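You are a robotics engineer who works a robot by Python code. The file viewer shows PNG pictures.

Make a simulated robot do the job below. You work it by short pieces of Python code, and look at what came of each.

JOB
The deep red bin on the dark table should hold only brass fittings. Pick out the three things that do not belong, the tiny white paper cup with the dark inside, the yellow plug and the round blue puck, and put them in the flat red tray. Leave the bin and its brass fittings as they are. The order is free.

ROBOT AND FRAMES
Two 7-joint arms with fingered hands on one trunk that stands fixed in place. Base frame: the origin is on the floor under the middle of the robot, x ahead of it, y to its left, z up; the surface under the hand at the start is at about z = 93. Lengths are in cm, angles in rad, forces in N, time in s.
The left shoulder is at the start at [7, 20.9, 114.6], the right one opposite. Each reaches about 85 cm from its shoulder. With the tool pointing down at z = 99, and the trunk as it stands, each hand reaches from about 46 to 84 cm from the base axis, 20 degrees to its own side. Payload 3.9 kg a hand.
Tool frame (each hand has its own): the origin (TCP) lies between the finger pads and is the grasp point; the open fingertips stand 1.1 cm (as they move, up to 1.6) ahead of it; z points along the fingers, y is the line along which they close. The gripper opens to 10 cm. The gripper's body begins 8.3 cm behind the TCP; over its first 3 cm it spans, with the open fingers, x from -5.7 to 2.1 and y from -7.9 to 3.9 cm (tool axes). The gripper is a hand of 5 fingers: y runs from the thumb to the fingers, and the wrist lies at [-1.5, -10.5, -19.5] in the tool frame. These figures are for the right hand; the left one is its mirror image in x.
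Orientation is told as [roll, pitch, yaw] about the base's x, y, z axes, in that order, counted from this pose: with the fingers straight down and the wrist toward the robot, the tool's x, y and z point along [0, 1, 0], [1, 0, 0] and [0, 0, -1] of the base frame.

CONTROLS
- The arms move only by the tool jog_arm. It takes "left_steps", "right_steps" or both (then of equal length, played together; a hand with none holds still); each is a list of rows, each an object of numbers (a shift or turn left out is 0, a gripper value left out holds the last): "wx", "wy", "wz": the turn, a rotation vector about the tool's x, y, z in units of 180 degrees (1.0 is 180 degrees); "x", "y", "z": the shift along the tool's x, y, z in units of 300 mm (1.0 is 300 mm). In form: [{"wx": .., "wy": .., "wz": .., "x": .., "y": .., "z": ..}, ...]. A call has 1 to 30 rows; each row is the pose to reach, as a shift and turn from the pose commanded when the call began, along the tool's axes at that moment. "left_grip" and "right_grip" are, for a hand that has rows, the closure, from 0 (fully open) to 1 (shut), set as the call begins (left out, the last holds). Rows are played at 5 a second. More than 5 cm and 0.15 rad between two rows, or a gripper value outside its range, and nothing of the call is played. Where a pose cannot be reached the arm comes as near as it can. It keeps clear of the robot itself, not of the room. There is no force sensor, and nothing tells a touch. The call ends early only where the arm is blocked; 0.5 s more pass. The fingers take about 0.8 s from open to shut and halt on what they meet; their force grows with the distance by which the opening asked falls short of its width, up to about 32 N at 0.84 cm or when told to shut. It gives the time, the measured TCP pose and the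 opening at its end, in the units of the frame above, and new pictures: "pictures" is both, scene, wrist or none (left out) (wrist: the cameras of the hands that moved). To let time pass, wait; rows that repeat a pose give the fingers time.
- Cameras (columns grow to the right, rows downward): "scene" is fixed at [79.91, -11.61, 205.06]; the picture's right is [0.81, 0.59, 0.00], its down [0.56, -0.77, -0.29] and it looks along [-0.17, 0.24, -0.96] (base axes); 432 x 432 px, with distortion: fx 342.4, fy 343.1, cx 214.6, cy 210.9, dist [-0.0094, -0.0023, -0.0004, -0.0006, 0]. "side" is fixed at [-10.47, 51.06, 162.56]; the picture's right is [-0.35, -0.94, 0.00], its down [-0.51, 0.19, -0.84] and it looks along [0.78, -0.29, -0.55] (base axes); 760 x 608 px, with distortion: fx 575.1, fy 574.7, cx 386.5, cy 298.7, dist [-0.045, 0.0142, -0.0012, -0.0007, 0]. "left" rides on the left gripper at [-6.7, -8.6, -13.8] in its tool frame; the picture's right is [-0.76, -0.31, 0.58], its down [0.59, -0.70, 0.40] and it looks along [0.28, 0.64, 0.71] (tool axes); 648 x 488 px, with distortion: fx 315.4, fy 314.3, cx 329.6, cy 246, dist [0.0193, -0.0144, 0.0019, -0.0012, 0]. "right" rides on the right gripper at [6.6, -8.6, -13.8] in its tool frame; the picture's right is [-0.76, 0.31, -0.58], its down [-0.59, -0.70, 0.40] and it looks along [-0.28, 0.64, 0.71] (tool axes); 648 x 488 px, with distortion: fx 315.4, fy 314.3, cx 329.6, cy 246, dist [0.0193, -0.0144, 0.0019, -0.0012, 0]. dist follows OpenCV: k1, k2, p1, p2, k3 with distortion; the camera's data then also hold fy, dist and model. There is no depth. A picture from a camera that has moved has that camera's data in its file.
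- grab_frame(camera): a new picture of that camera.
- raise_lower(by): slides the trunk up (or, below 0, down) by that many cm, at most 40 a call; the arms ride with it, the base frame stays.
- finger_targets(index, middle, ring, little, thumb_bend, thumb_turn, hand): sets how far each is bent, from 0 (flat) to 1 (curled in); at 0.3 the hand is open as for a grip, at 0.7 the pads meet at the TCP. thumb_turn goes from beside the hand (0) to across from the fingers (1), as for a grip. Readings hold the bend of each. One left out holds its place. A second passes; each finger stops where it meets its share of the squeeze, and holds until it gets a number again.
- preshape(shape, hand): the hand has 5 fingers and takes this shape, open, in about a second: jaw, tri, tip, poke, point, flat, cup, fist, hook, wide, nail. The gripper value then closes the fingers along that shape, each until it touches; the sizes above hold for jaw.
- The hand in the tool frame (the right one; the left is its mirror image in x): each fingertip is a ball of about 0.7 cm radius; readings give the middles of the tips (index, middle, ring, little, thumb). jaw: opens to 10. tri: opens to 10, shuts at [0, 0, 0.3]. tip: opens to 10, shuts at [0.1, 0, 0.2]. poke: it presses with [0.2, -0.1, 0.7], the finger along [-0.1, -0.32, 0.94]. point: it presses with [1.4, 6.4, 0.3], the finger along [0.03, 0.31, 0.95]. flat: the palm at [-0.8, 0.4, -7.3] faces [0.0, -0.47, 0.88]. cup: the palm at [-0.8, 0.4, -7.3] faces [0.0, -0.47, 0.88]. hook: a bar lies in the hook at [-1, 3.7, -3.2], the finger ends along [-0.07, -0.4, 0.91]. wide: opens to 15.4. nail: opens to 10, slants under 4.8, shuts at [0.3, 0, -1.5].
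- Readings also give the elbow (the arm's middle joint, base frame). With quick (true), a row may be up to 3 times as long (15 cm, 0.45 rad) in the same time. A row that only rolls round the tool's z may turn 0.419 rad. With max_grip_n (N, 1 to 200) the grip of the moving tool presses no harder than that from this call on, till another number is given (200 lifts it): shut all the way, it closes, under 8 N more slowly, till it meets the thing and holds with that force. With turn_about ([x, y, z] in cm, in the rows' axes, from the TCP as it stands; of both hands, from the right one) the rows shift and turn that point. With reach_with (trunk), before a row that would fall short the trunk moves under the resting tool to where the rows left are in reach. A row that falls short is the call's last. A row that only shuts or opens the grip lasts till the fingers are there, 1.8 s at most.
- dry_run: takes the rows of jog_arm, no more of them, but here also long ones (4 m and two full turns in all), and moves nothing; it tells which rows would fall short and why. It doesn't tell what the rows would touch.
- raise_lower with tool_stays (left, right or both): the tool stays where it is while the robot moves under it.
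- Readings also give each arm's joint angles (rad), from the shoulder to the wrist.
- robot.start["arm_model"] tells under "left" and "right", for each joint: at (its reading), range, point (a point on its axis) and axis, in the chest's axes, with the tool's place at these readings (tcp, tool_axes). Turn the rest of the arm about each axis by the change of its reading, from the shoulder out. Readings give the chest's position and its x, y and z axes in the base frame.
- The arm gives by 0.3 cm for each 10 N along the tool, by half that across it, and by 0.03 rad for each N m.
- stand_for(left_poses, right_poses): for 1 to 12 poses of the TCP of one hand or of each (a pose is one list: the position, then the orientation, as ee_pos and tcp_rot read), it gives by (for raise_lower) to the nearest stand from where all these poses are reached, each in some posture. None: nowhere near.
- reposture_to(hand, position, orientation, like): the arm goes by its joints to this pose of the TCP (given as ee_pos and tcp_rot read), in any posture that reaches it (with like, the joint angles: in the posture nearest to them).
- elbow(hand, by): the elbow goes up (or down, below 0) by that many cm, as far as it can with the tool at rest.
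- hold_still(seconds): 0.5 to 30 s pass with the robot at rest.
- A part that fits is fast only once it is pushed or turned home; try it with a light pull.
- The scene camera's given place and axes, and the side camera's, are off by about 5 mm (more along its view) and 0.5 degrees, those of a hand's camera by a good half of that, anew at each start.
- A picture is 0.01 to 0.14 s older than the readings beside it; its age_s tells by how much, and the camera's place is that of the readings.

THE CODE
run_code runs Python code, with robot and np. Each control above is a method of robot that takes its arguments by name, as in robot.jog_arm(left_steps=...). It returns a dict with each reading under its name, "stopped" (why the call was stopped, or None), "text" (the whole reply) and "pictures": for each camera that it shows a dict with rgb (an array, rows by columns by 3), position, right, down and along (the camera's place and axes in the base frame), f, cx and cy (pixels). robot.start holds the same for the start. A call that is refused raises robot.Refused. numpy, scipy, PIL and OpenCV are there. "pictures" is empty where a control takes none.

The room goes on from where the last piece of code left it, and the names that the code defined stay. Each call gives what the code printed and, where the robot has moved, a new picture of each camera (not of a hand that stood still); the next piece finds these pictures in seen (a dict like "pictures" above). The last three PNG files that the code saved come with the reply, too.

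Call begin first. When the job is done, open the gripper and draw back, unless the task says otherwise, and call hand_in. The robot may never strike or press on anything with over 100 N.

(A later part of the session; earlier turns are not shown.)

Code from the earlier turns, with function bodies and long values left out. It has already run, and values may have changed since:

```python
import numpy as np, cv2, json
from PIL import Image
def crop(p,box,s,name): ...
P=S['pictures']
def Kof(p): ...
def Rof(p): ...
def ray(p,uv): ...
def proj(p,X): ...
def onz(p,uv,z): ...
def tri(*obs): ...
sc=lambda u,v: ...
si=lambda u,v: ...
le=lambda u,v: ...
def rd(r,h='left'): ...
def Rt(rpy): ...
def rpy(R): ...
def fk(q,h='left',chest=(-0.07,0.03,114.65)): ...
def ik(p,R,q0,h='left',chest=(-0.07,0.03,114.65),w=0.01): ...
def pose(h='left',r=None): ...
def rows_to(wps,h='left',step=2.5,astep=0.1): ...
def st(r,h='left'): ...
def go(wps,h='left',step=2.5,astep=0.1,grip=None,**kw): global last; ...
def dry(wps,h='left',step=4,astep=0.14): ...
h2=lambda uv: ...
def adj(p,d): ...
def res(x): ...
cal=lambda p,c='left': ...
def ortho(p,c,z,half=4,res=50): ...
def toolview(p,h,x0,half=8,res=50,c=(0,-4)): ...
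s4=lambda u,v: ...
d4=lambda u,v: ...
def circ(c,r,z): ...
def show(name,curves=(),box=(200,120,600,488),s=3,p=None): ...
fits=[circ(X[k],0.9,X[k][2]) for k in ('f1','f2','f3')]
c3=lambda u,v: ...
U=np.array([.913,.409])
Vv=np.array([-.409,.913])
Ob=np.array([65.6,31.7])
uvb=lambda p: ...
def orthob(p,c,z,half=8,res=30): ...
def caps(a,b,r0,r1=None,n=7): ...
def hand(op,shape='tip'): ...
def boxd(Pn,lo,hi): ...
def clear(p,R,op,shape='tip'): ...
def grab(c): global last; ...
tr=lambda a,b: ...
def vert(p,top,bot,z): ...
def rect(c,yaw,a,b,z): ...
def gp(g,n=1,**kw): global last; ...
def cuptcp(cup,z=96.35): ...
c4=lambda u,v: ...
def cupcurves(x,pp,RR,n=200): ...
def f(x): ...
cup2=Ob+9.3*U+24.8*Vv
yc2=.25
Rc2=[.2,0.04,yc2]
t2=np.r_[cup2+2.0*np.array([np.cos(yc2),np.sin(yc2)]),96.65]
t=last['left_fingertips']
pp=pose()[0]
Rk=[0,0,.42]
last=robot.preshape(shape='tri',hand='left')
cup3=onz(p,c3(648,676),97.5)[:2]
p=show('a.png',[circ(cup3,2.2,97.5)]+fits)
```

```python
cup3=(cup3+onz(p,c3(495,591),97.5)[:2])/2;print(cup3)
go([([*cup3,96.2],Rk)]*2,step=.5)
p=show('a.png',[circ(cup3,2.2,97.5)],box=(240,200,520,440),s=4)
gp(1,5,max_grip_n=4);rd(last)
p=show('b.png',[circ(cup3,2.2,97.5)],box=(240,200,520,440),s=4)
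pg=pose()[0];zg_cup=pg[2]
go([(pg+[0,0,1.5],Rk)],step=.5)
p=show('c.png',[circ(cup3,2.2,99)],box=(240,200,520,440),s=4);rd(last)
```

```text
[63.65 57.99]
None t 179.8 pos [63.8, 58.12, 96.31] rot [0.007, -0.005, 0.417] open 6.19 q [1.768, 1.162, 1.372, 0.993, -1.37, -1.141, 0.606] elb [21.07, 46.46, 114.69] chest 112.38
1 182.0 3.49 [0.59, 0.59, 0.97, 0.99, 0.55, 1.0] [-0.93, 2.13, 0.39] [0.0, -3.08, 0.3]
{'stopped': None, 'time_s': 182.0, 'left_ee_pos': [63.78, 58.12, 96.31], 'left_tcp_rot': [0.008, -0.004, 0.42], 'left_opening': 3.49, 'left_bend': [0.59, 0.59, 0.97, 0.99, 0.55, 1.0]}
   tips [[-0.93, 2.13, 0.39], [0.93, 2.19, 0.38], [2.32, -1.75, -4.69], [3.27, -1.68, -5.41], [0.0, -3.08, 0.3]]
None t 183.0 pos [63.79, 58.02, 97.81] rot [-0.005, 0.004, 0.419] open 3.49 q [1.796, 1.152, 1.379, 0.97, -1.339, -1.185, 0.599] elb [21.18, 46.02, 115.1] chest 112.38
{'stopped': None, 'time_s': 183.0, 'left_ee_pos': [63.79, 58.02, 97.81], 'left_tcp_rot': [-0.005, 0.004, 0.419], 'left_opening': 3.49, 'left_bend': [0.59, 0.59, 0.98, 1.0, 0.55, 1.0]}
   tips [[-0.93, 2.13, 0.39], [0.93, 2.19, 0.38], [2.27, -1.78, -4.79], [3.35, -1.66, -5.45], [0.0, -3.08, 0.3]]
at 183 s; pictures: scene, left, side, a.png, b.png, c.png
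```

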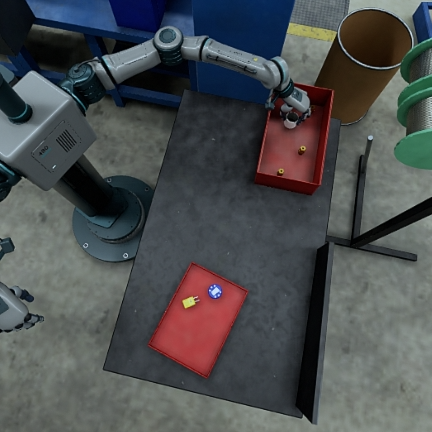

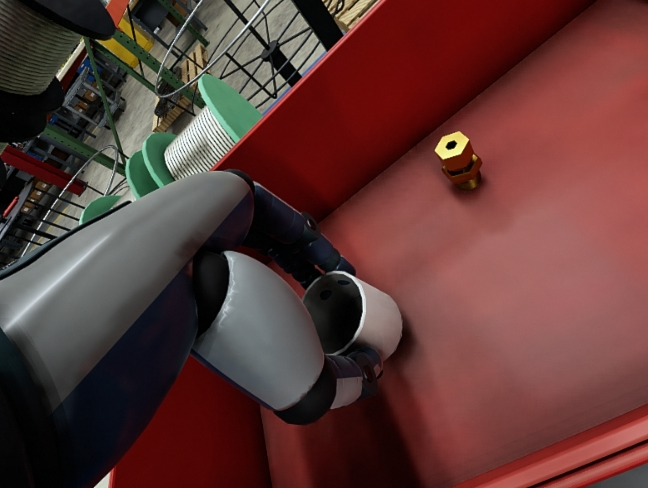

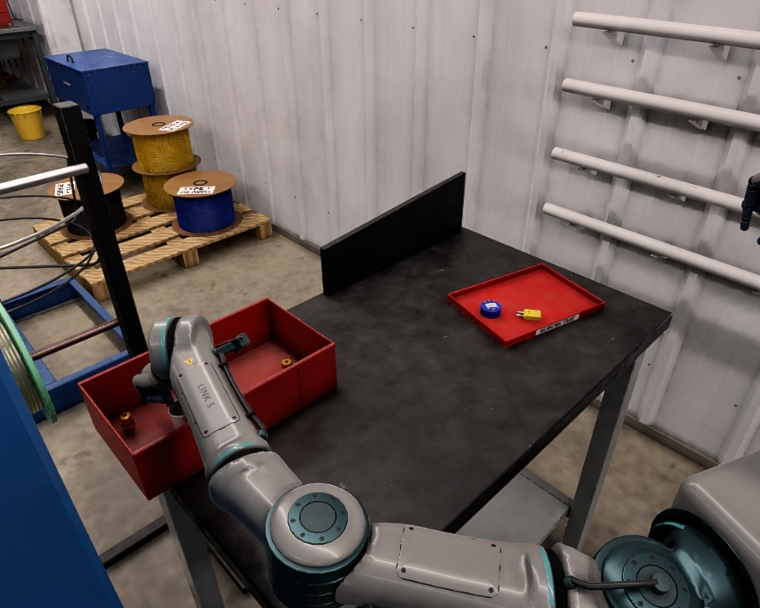

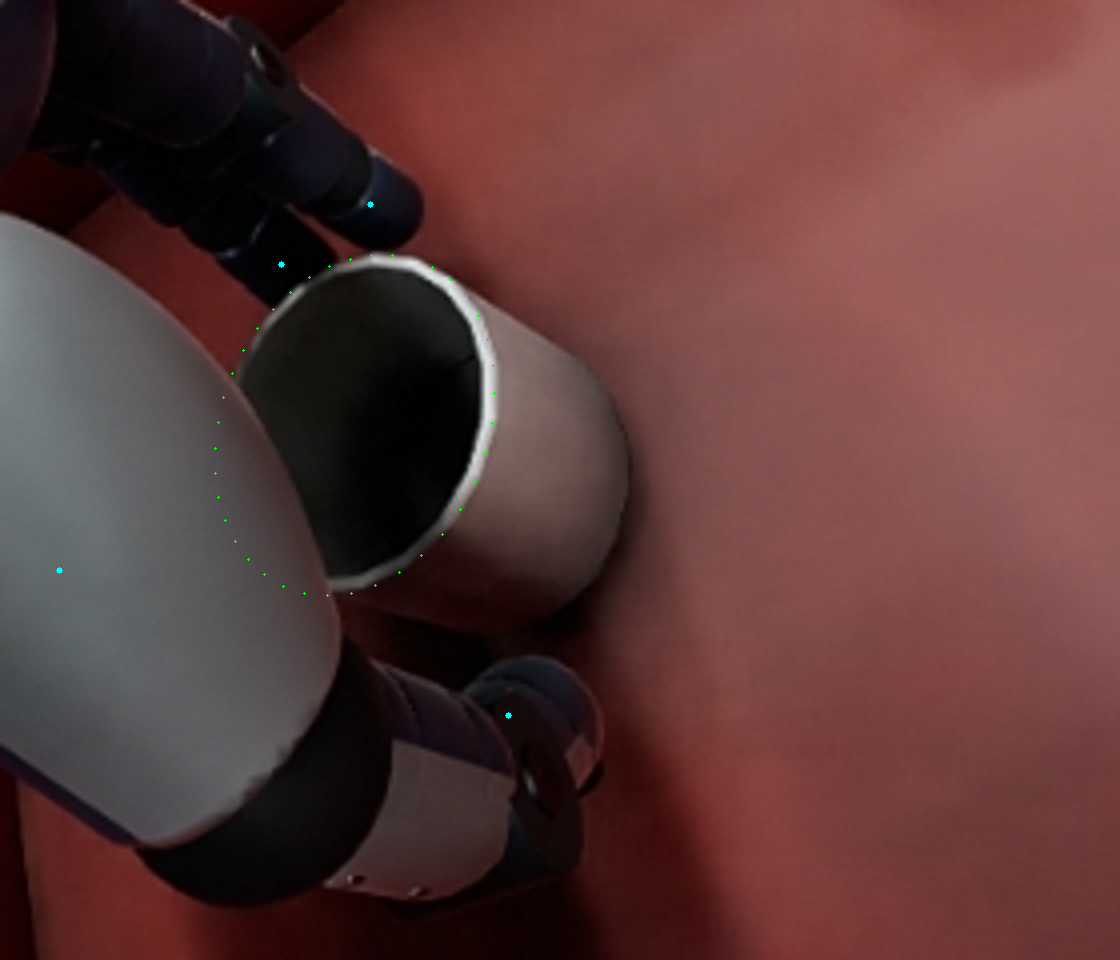

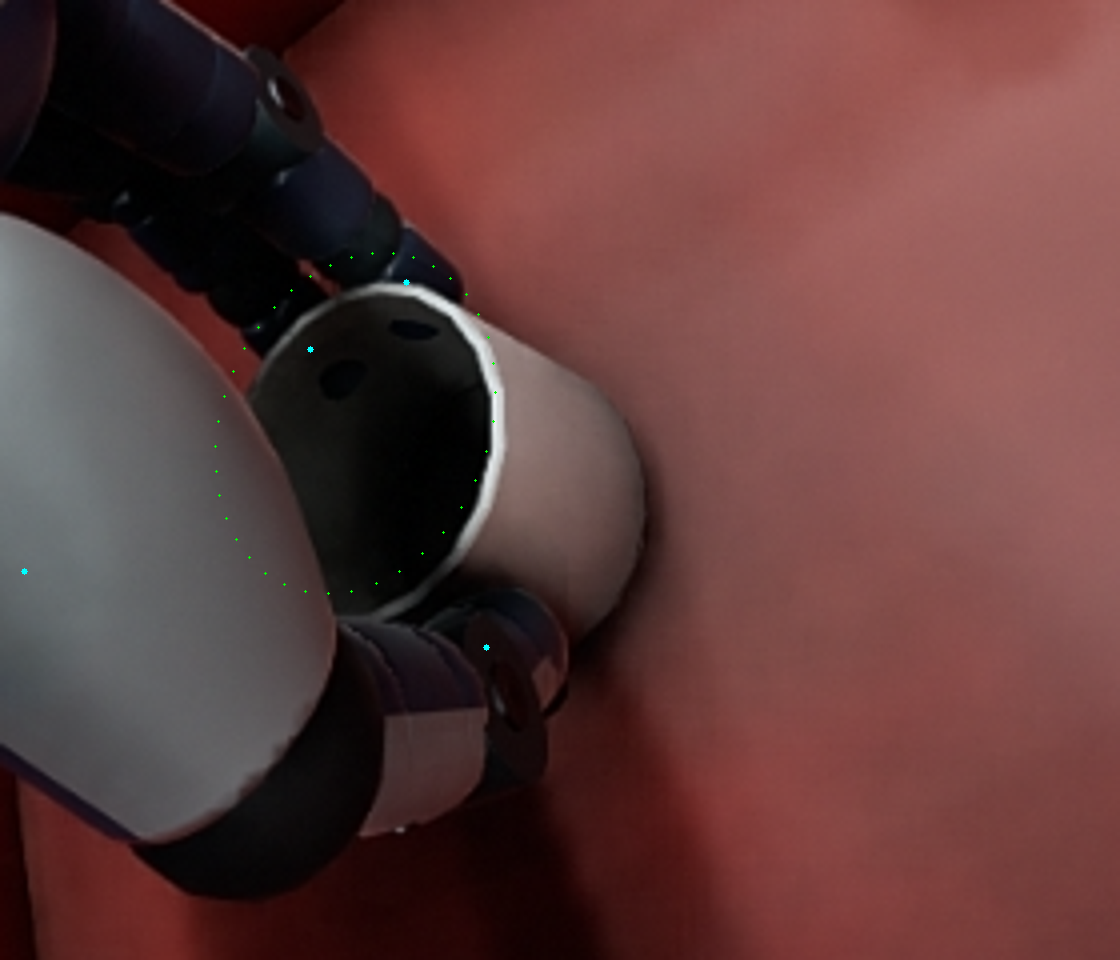

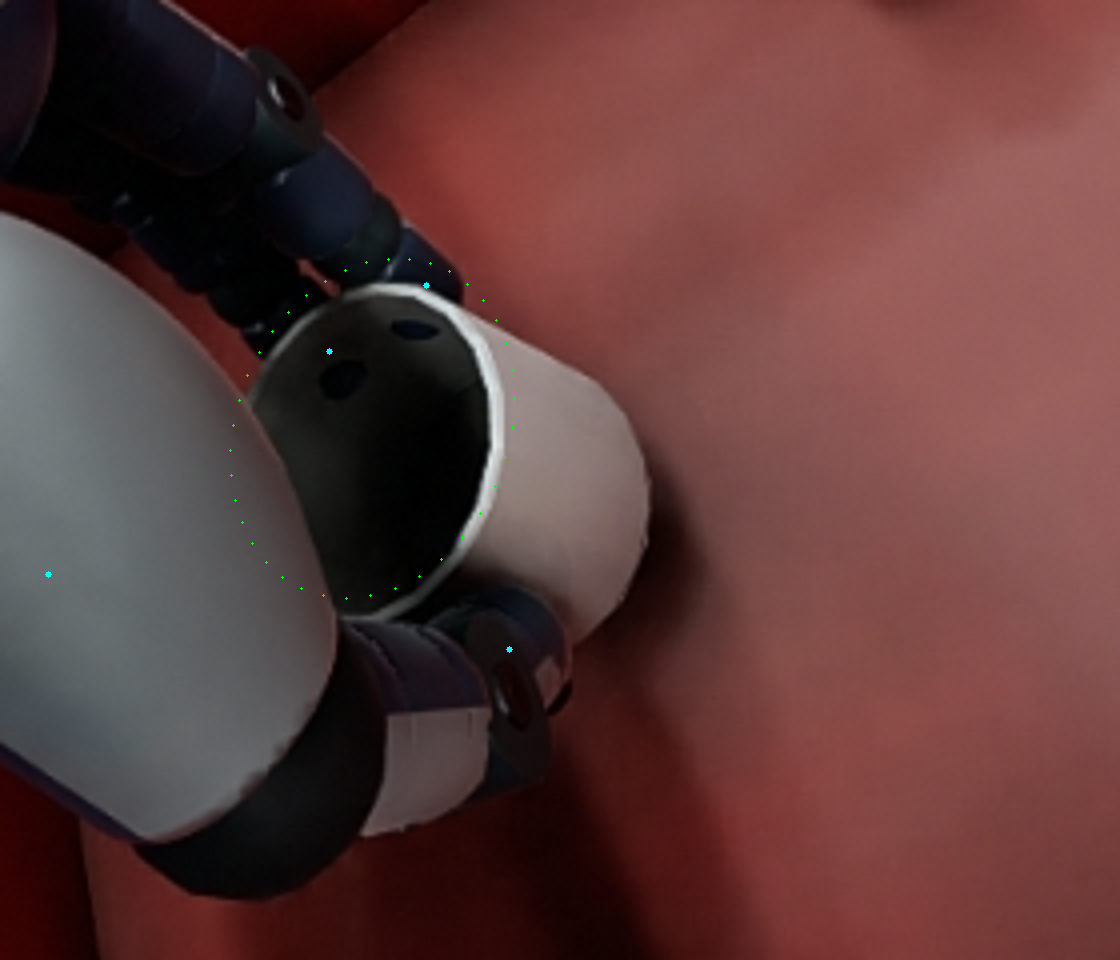

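```python
go([([*pg[:2],110],Rk)],step=1.5)
go([([66,30,110],[0,0,.05]),([68,2,105],[0,0,-.45])],step=2.4)
yw=-.62;Rd=[0,0,yw];cc=tr(4.5,4.5);tp=cc+.4*np.array([np.cos(yw),np.sin(yw)]);print(tp)
dry([([*tp,101],Rd),([*tp,96.3],Rd)],step=1.5)
go([([*tp,101],Rd)],step=1.3)
p=show('a.png',[circ(cc,2.15,93.3),circ(tr(10.7,4.9),2.17,95.3)]);rd(last)
```

```text
None t 185.4 pos [63.72, 58.02, 109.96] rot [-0.004, -0.004, 0.418] open 3.49 q [2.002, 1.018, 1.417, 0.768, -1.243, -1.47, 0.579] elb [23.29, 43.73, 119.08] chest 112.2
None t 190.7 pos [68.18, 2.11, 104.76] rot [0.0, 0.007, -0.441] open 3.49 q [1.852, 0.394, 1.482, 1.169, -1.204, -1.285, 0.735] elb [33.65, 29.31, 119.81] chest 112.14
[70.39 -6.35]
every row is in reach
left fingertips at the last pose, as now bent (base frame): [[71.5, -8.3, 95.9], [72.7, -6.9, 95.9], [70.3, -3.4, 101.1], [71.0, -2.7, 101.8], [68.0, -4.6, 96.0]]
None t 192.7 pos [70.51, -6.42, 100.97] rot [0.003, 0.002, -0.62] open 3.49 q [1.737, 0.099, 1.527, 0.813, -1.173, -1.203, 0.447] elb [35.86, 20.91, 117.1] chest 112.29
{'stopped': None, 'time_s': 192.7, 'left_ee_pos': [70.51, -6.42, 100.97], 'left_tcp_rot': [0.003, 0.002, -0.62], 'left_opening': 3.49, 'left_bend': [0.6, 0.59, 0.98, 1.0, 0.55, 1.0]}
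   tips [[-0.92, 2.0, 0.34], [0.93, 2.19, 0.38], [2.27, -1.78, -4.79], [3.35, -1.66, -5.45], [0.0, -3.08, 0.3]]
at 193 s; pictures: scene, left, side, a.png
```

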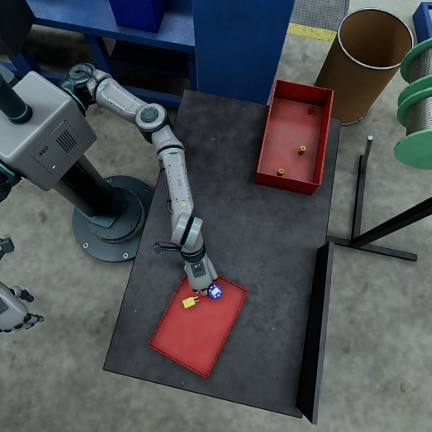

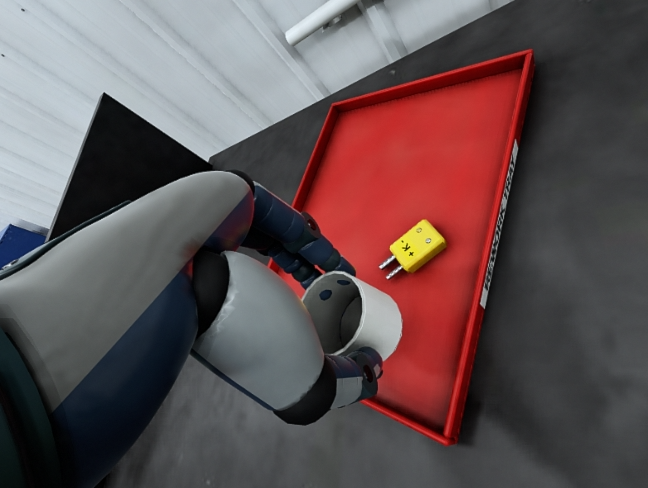

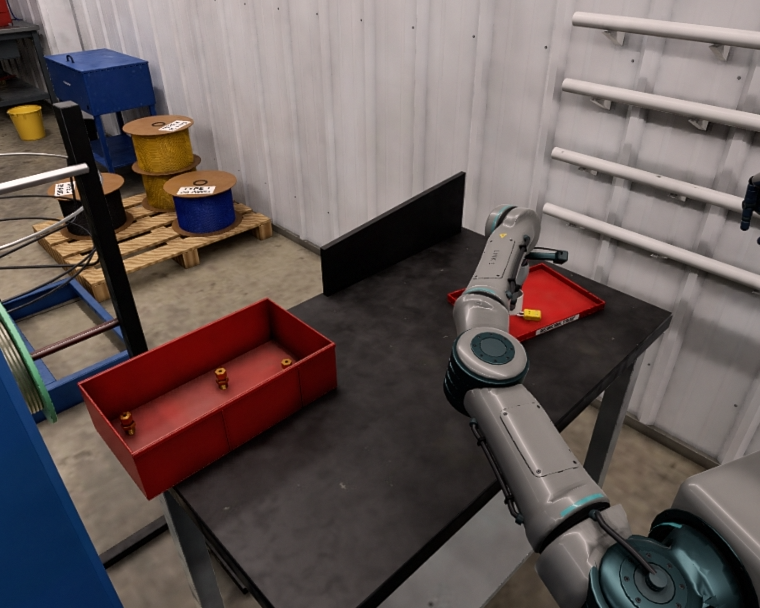

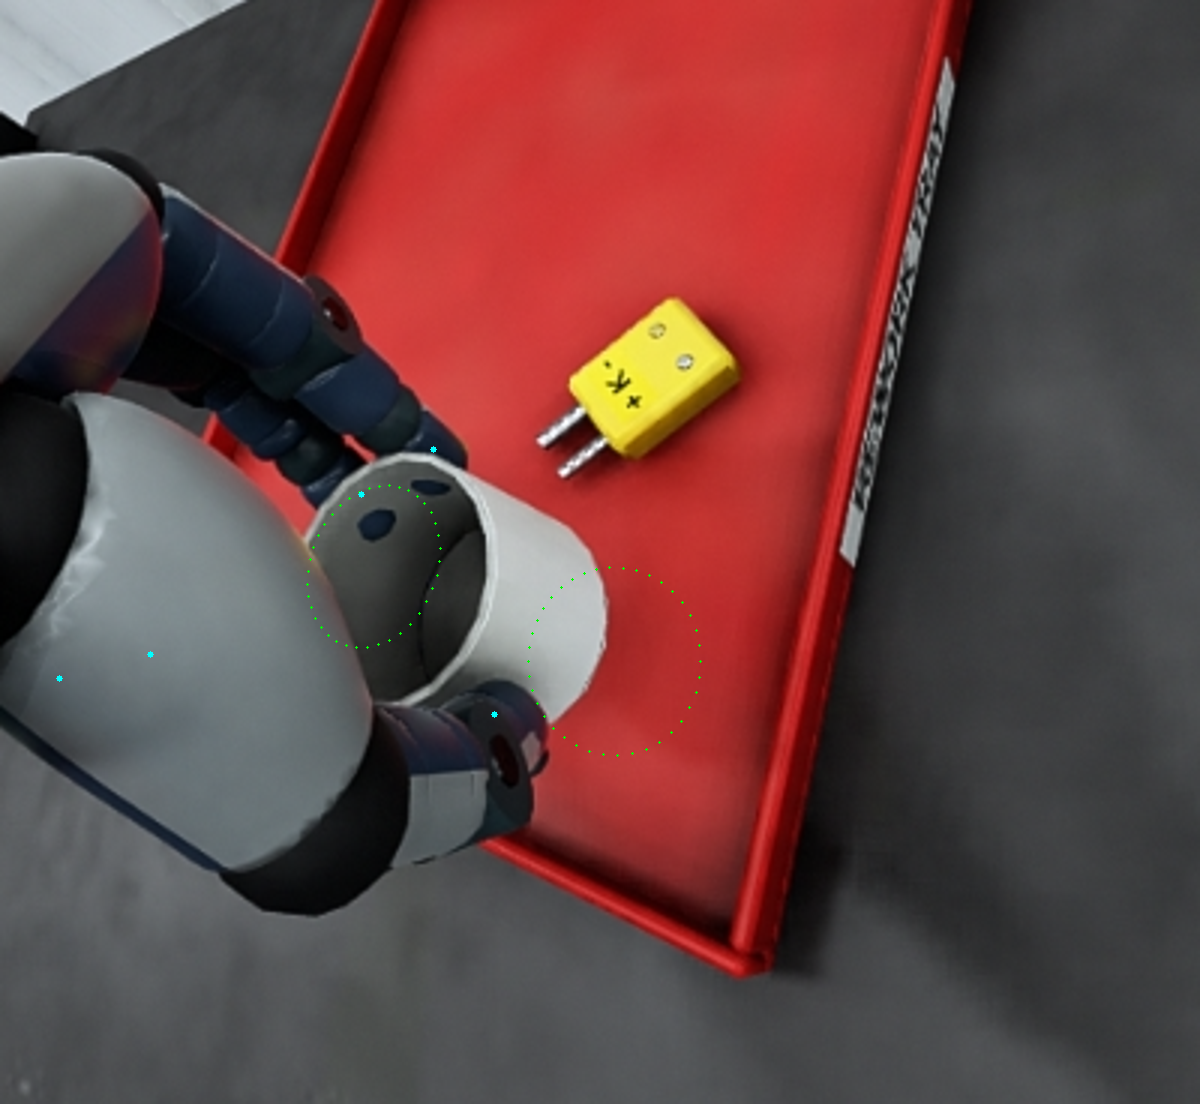

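```python
go([([*tp,97.3],Rd)],step=.7)
go([([*tp,96.33],Rd)]*2,step=.25)
p=show('a.png',[circ(cc,2.15,93.3),circ(cc,2.2,97.5)],box=(240,200,520,440),s=4)
assert abs(pose()[0][2]-96.33)<.25
gp(.39,4);rd(last)
p=show('b.png',[circ(cc,2.15,93.3),circ(cc,2.2,97.5)],box=(240,200,520,440),s=4)
```

```text
None t 194.3 pos [70.37, -6.34, 97.32] rot [0.002, 0.001, -0.626] open 3.49 q [1.665, 0.124, 1.532, 0.866, -1.257, -1.14, 0.447] elb [35.71, 21.27, 115.46] chest 112.65
None t 195.4 pos [70.34, -6.23, 96.36] rot [0.0, -0.007, -0.618] open 3.49 q [1.655, 0.136, 1.513, 0.887, -1.276, -1.103, 0.461] elb [35.86, 21.57, 114.86] chest 112.66
0.39 197.0 6.06 [0.46, 0.45, 0.94, 0.96, 0.46, 1.0] [-0.97, 3.65, 0.37] [0.05, -3.9, 0.42]
{'stopped': None, 'time_s': 197.0, 'left_ee_pos': [70.35, -6.2, 96.33], 'left_tcp_rot': [-0.002, -0.007, -0.618], 'left_opening': 6.06, 'left_bend': [0.46, 0.45, 0.94, 0.96, 0.46, 1.0]}
   tips [[-0.97, 3.65, 0.37], [0.86, 3.82, 0.36], [2.33, -1.7, -4.13], [3.3, -1.64, -4.94], [0.05, -3.9, 0.42]]
at 197 s; pictures: scene, left, side, a.png, b.png
```

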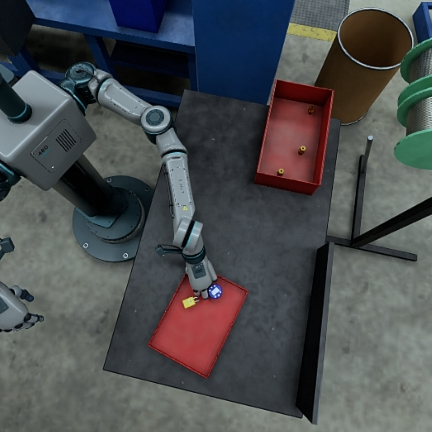

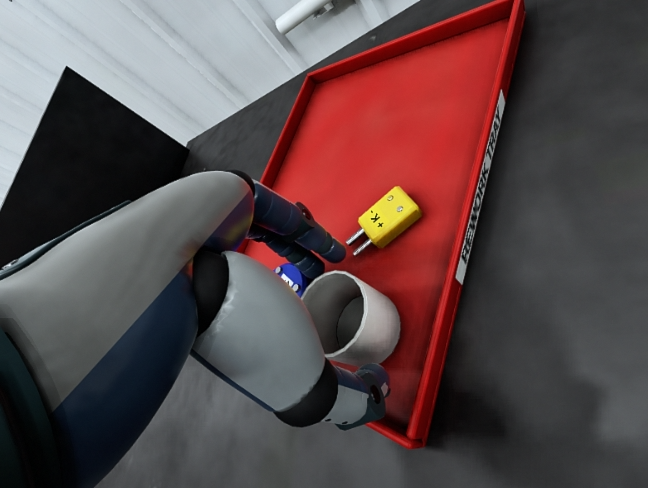

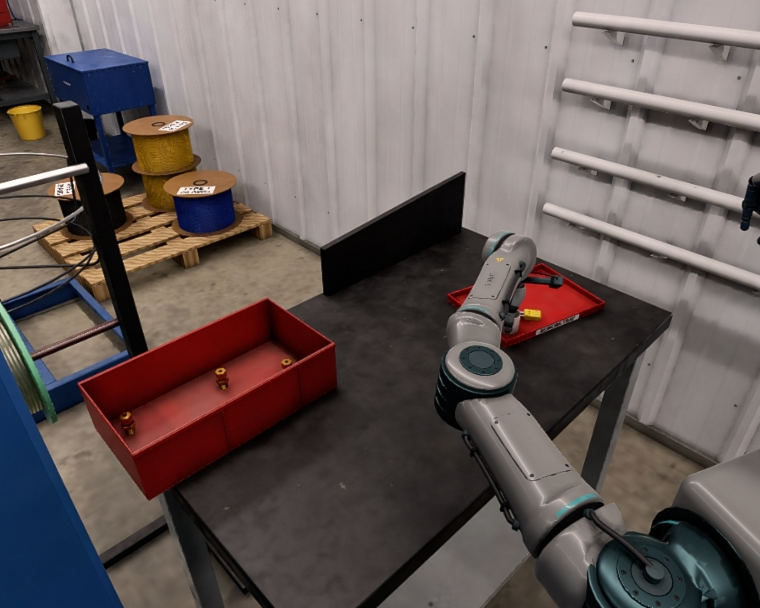

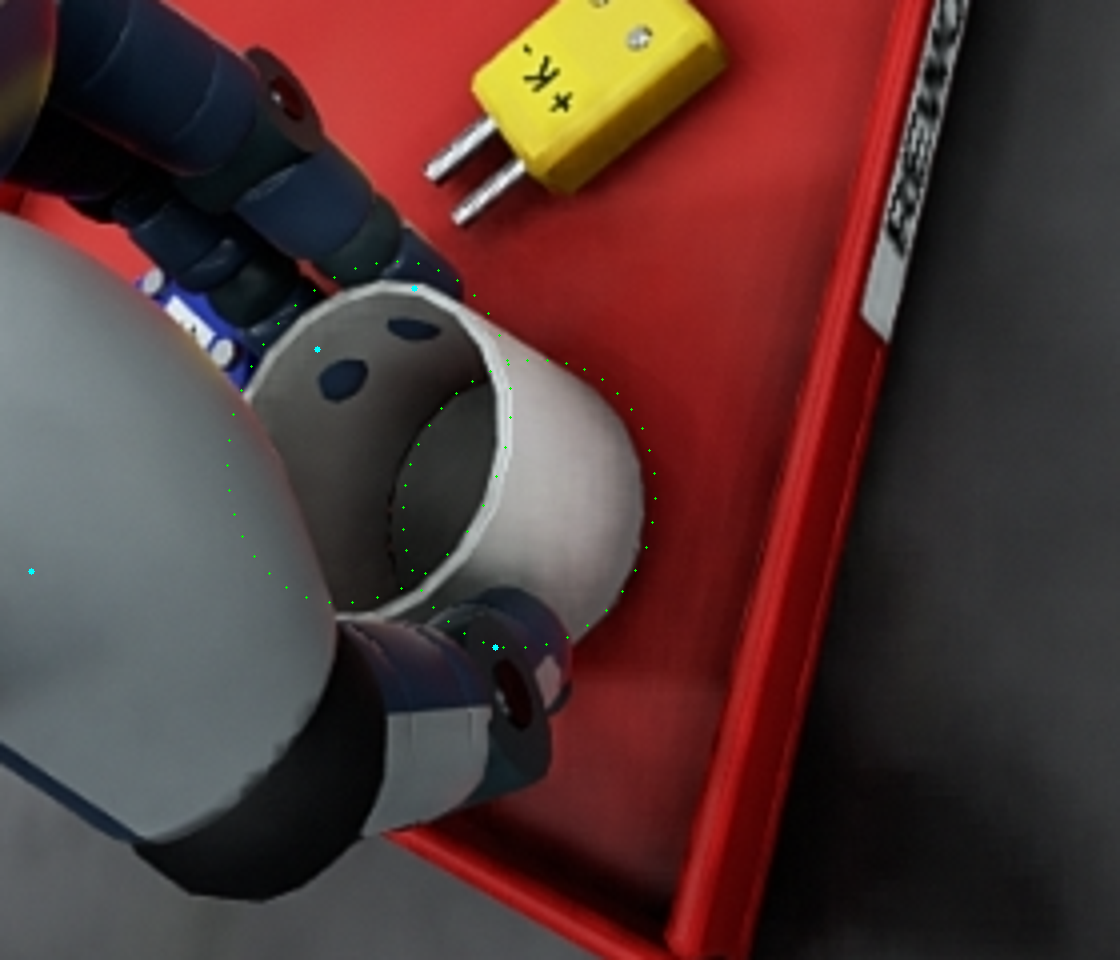

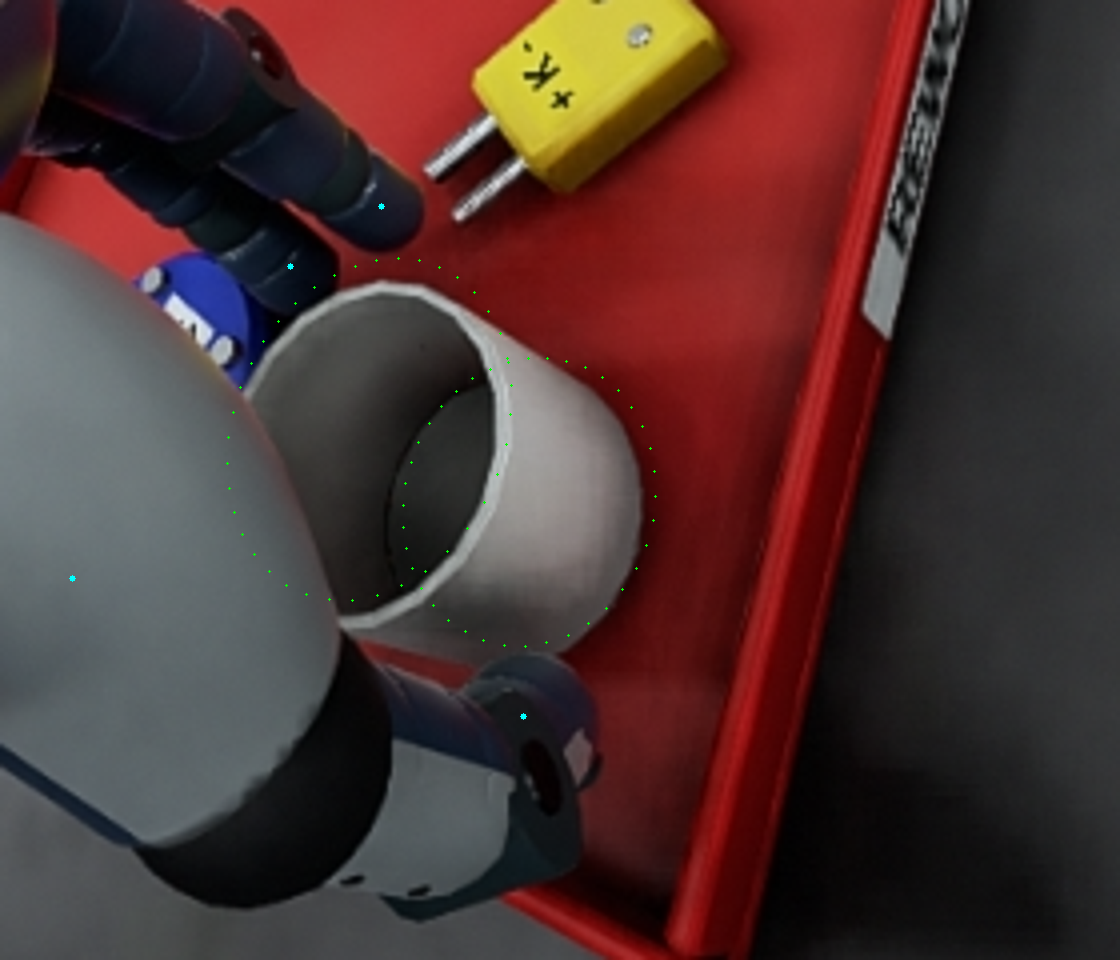

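```python
pp,RR=pose();b=pp+RR@[0,-.4,0]
go([(b+[0,0,.5],Rd),(b+[0,0,4],Rd)],step=.5)
go([(b+[-3,2,13],Rd)],step=1.5,grip=0)
pf=cal(grab('left'))
go([([55,12,116],[0,0,-.15]),([45,28,120],[0,0,.2])],step=3)
last=robot.preshape(shape='jaw',hand='left');last=robot.preshape(shape='jaw',hand='right')
last=robot.hold_still(seconds=2)
gs=grab('scene');gd=grab('side')
def cr(p,box,s):
    im=Image.fromarray(np.asarray(p['rgb']).astype(np.uint8)).crop(box);return np.array(im.resize((im.width*s,im.height*s),Image.BICUBIC))
Image.fromarray(np.vstack([np.hstack([cr(q,bx,5) for q in (P['scene'],gs)]) for bx in [(240,65,360,205),(138,250,258,390)]])).save('a.png')
crop(pf,(250,40,648,400),3,'b.png')
crop(gd,(60,220,680,510),2,'c.png')
print(last['left_opening'],last['right_opening'])
```

```text
None t 199.3 pos [69.96, -6.03, 100.32] rot [0.002, 0.002, -0.62] open 6.06 q [1.723, 0.131, 1.539, 0.871, -1.206, -1.197, 0.473] elb [35.9, 21.74, 116.46] chest 112.22
None t 201.0 pos [67.05, -3.92, 109.33] rot [0.002, -0.001, -0.617] open 10.02 q [1.876, 0.234, 1.574, 1.004, -1.087, -1.365, 0.574] elb [34.35, 24.48, 120.95] chest 112.4
None t 204.5 pos [45.32, 28.04, 120.19] rot [-0.006, 0.002, 0.196] open 10.02 q [2.499, 1.265, 1.403, 1.986, -0.805, -2.115, 1.595] elb [14.33, 47.52, 121.1] chest 112.47
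10.02 9.9
at 208 s; pictures: scene, right, left, side, a.png, b.png, c.png
```

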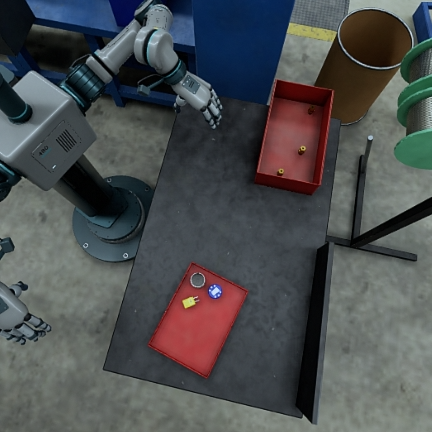

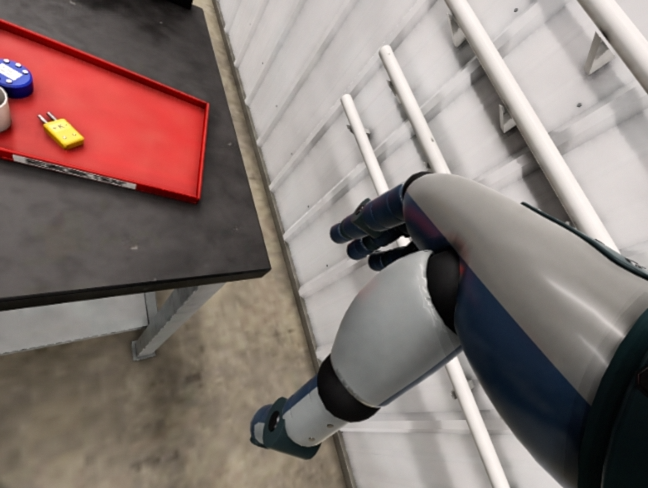

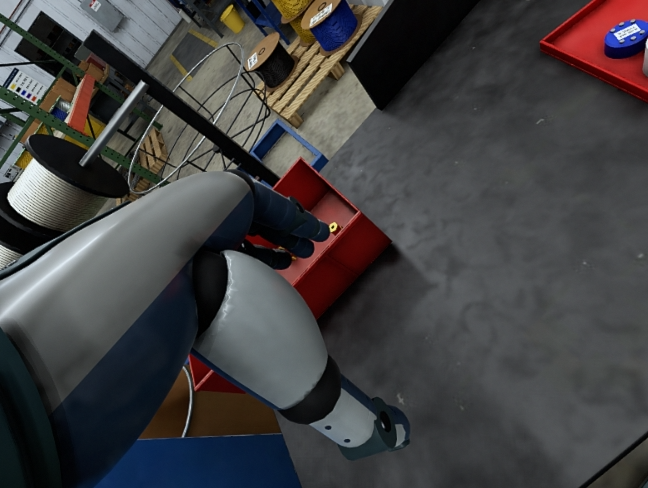

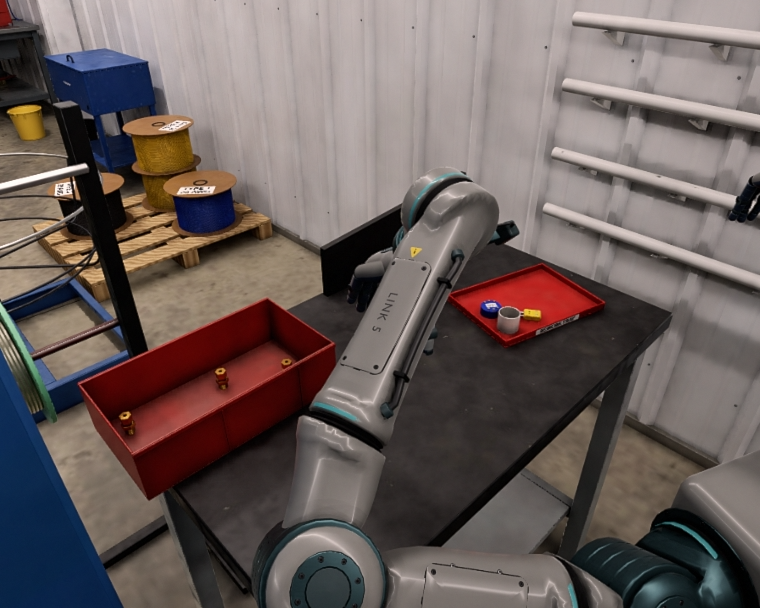

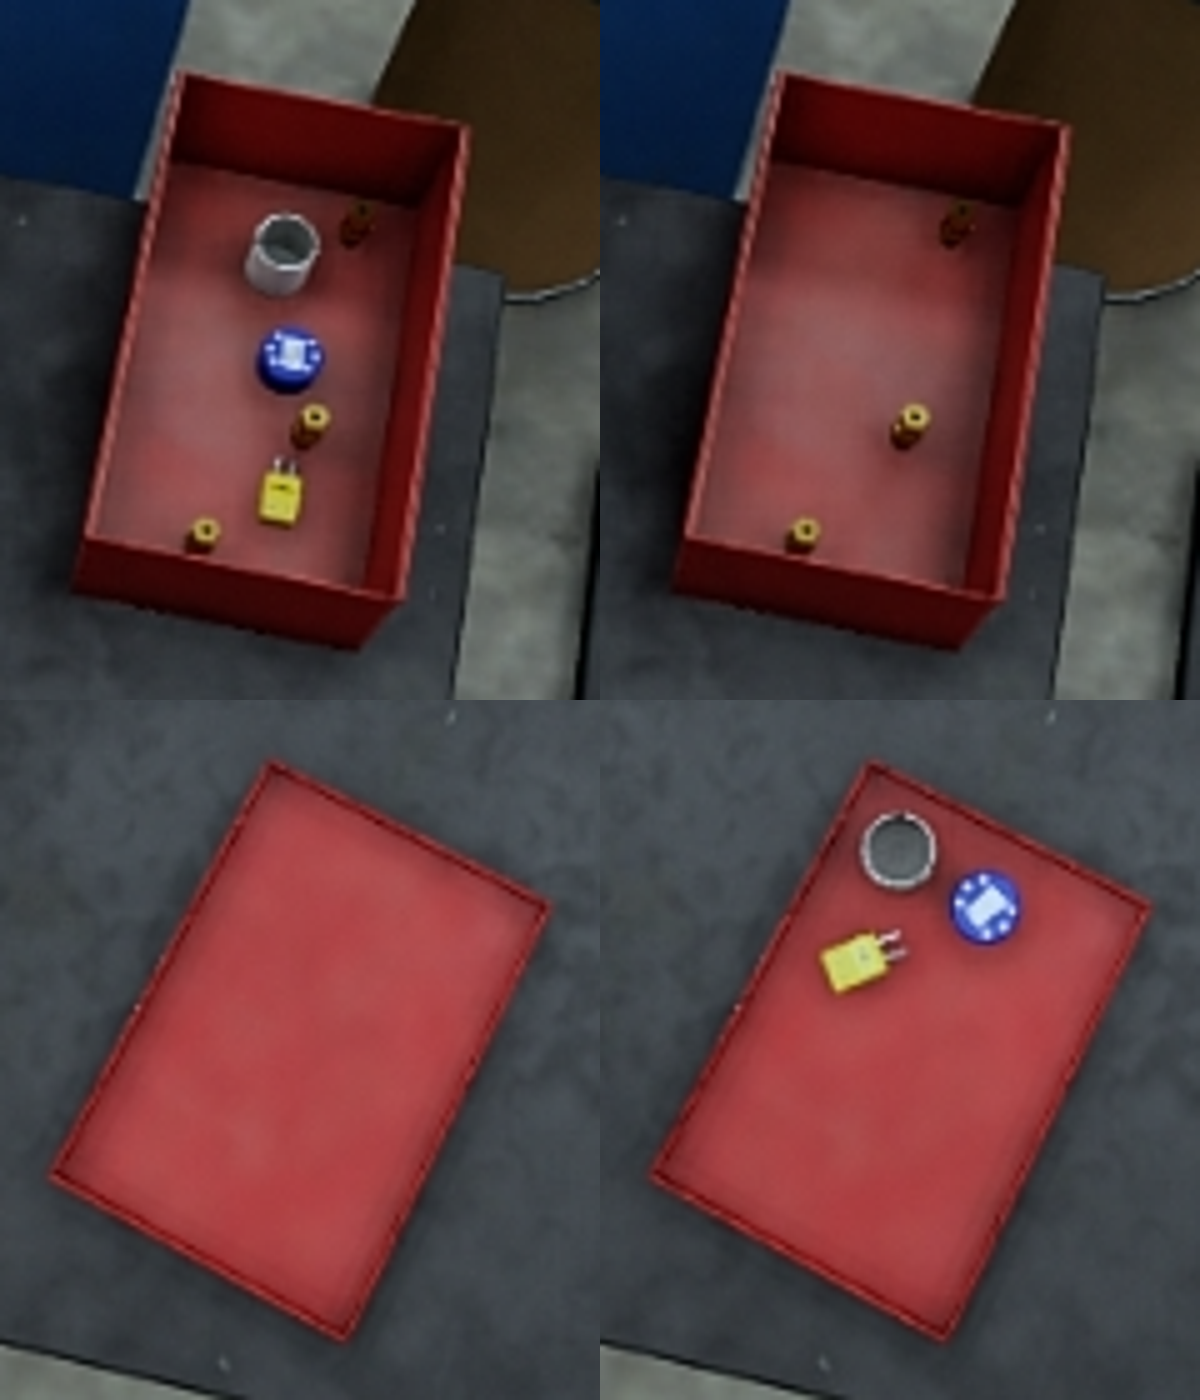

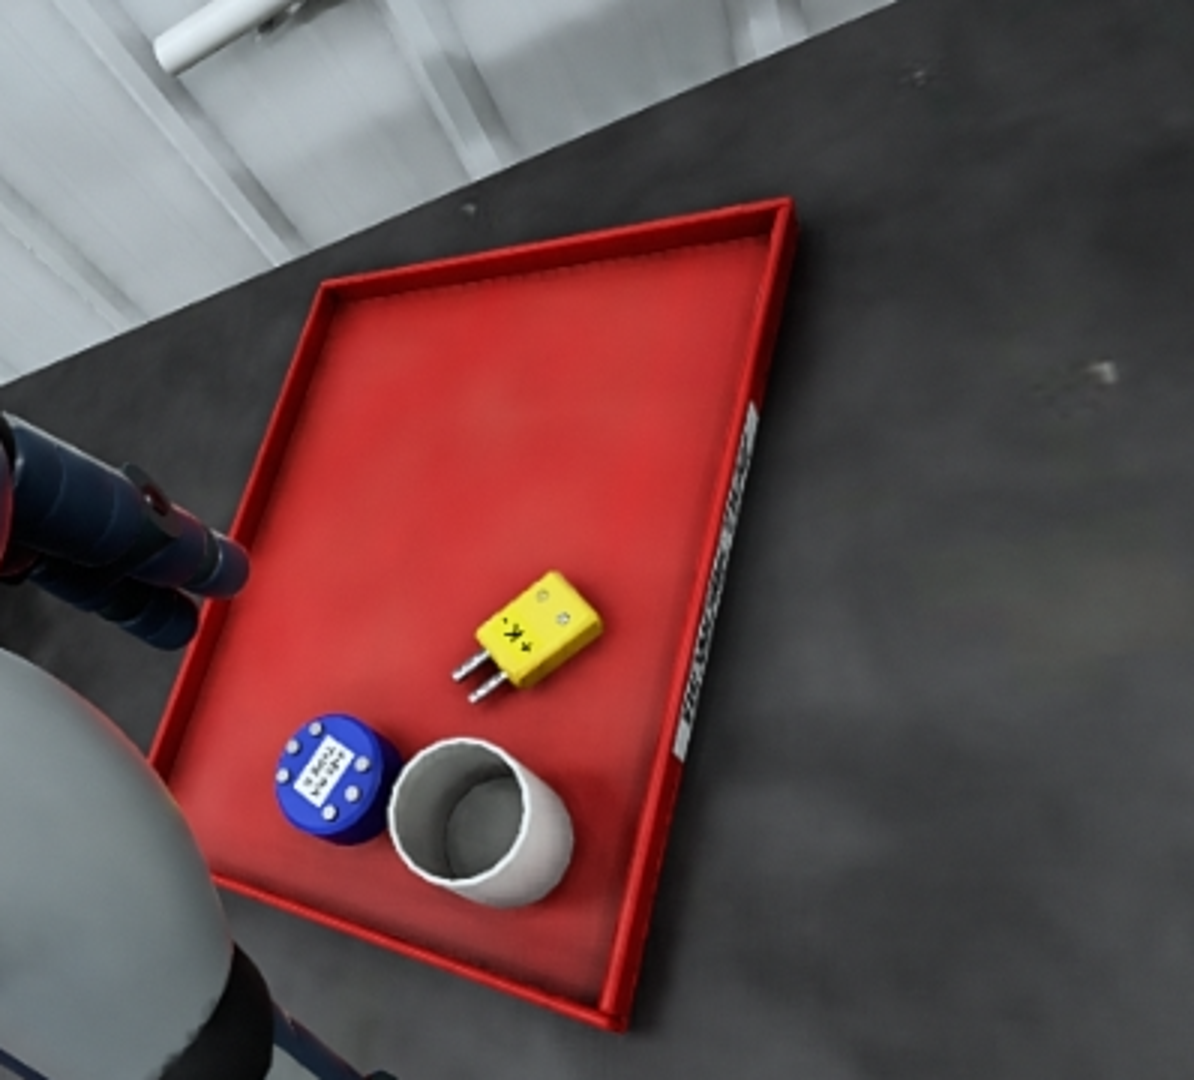

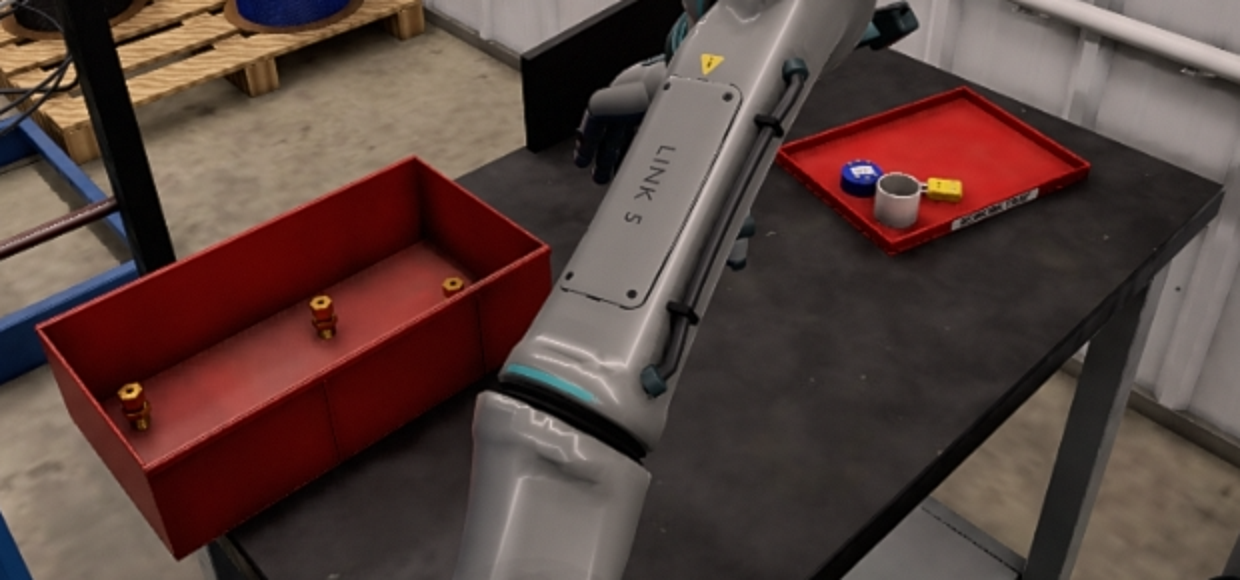

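Request:
hand_in()

```text
Handed in.
```

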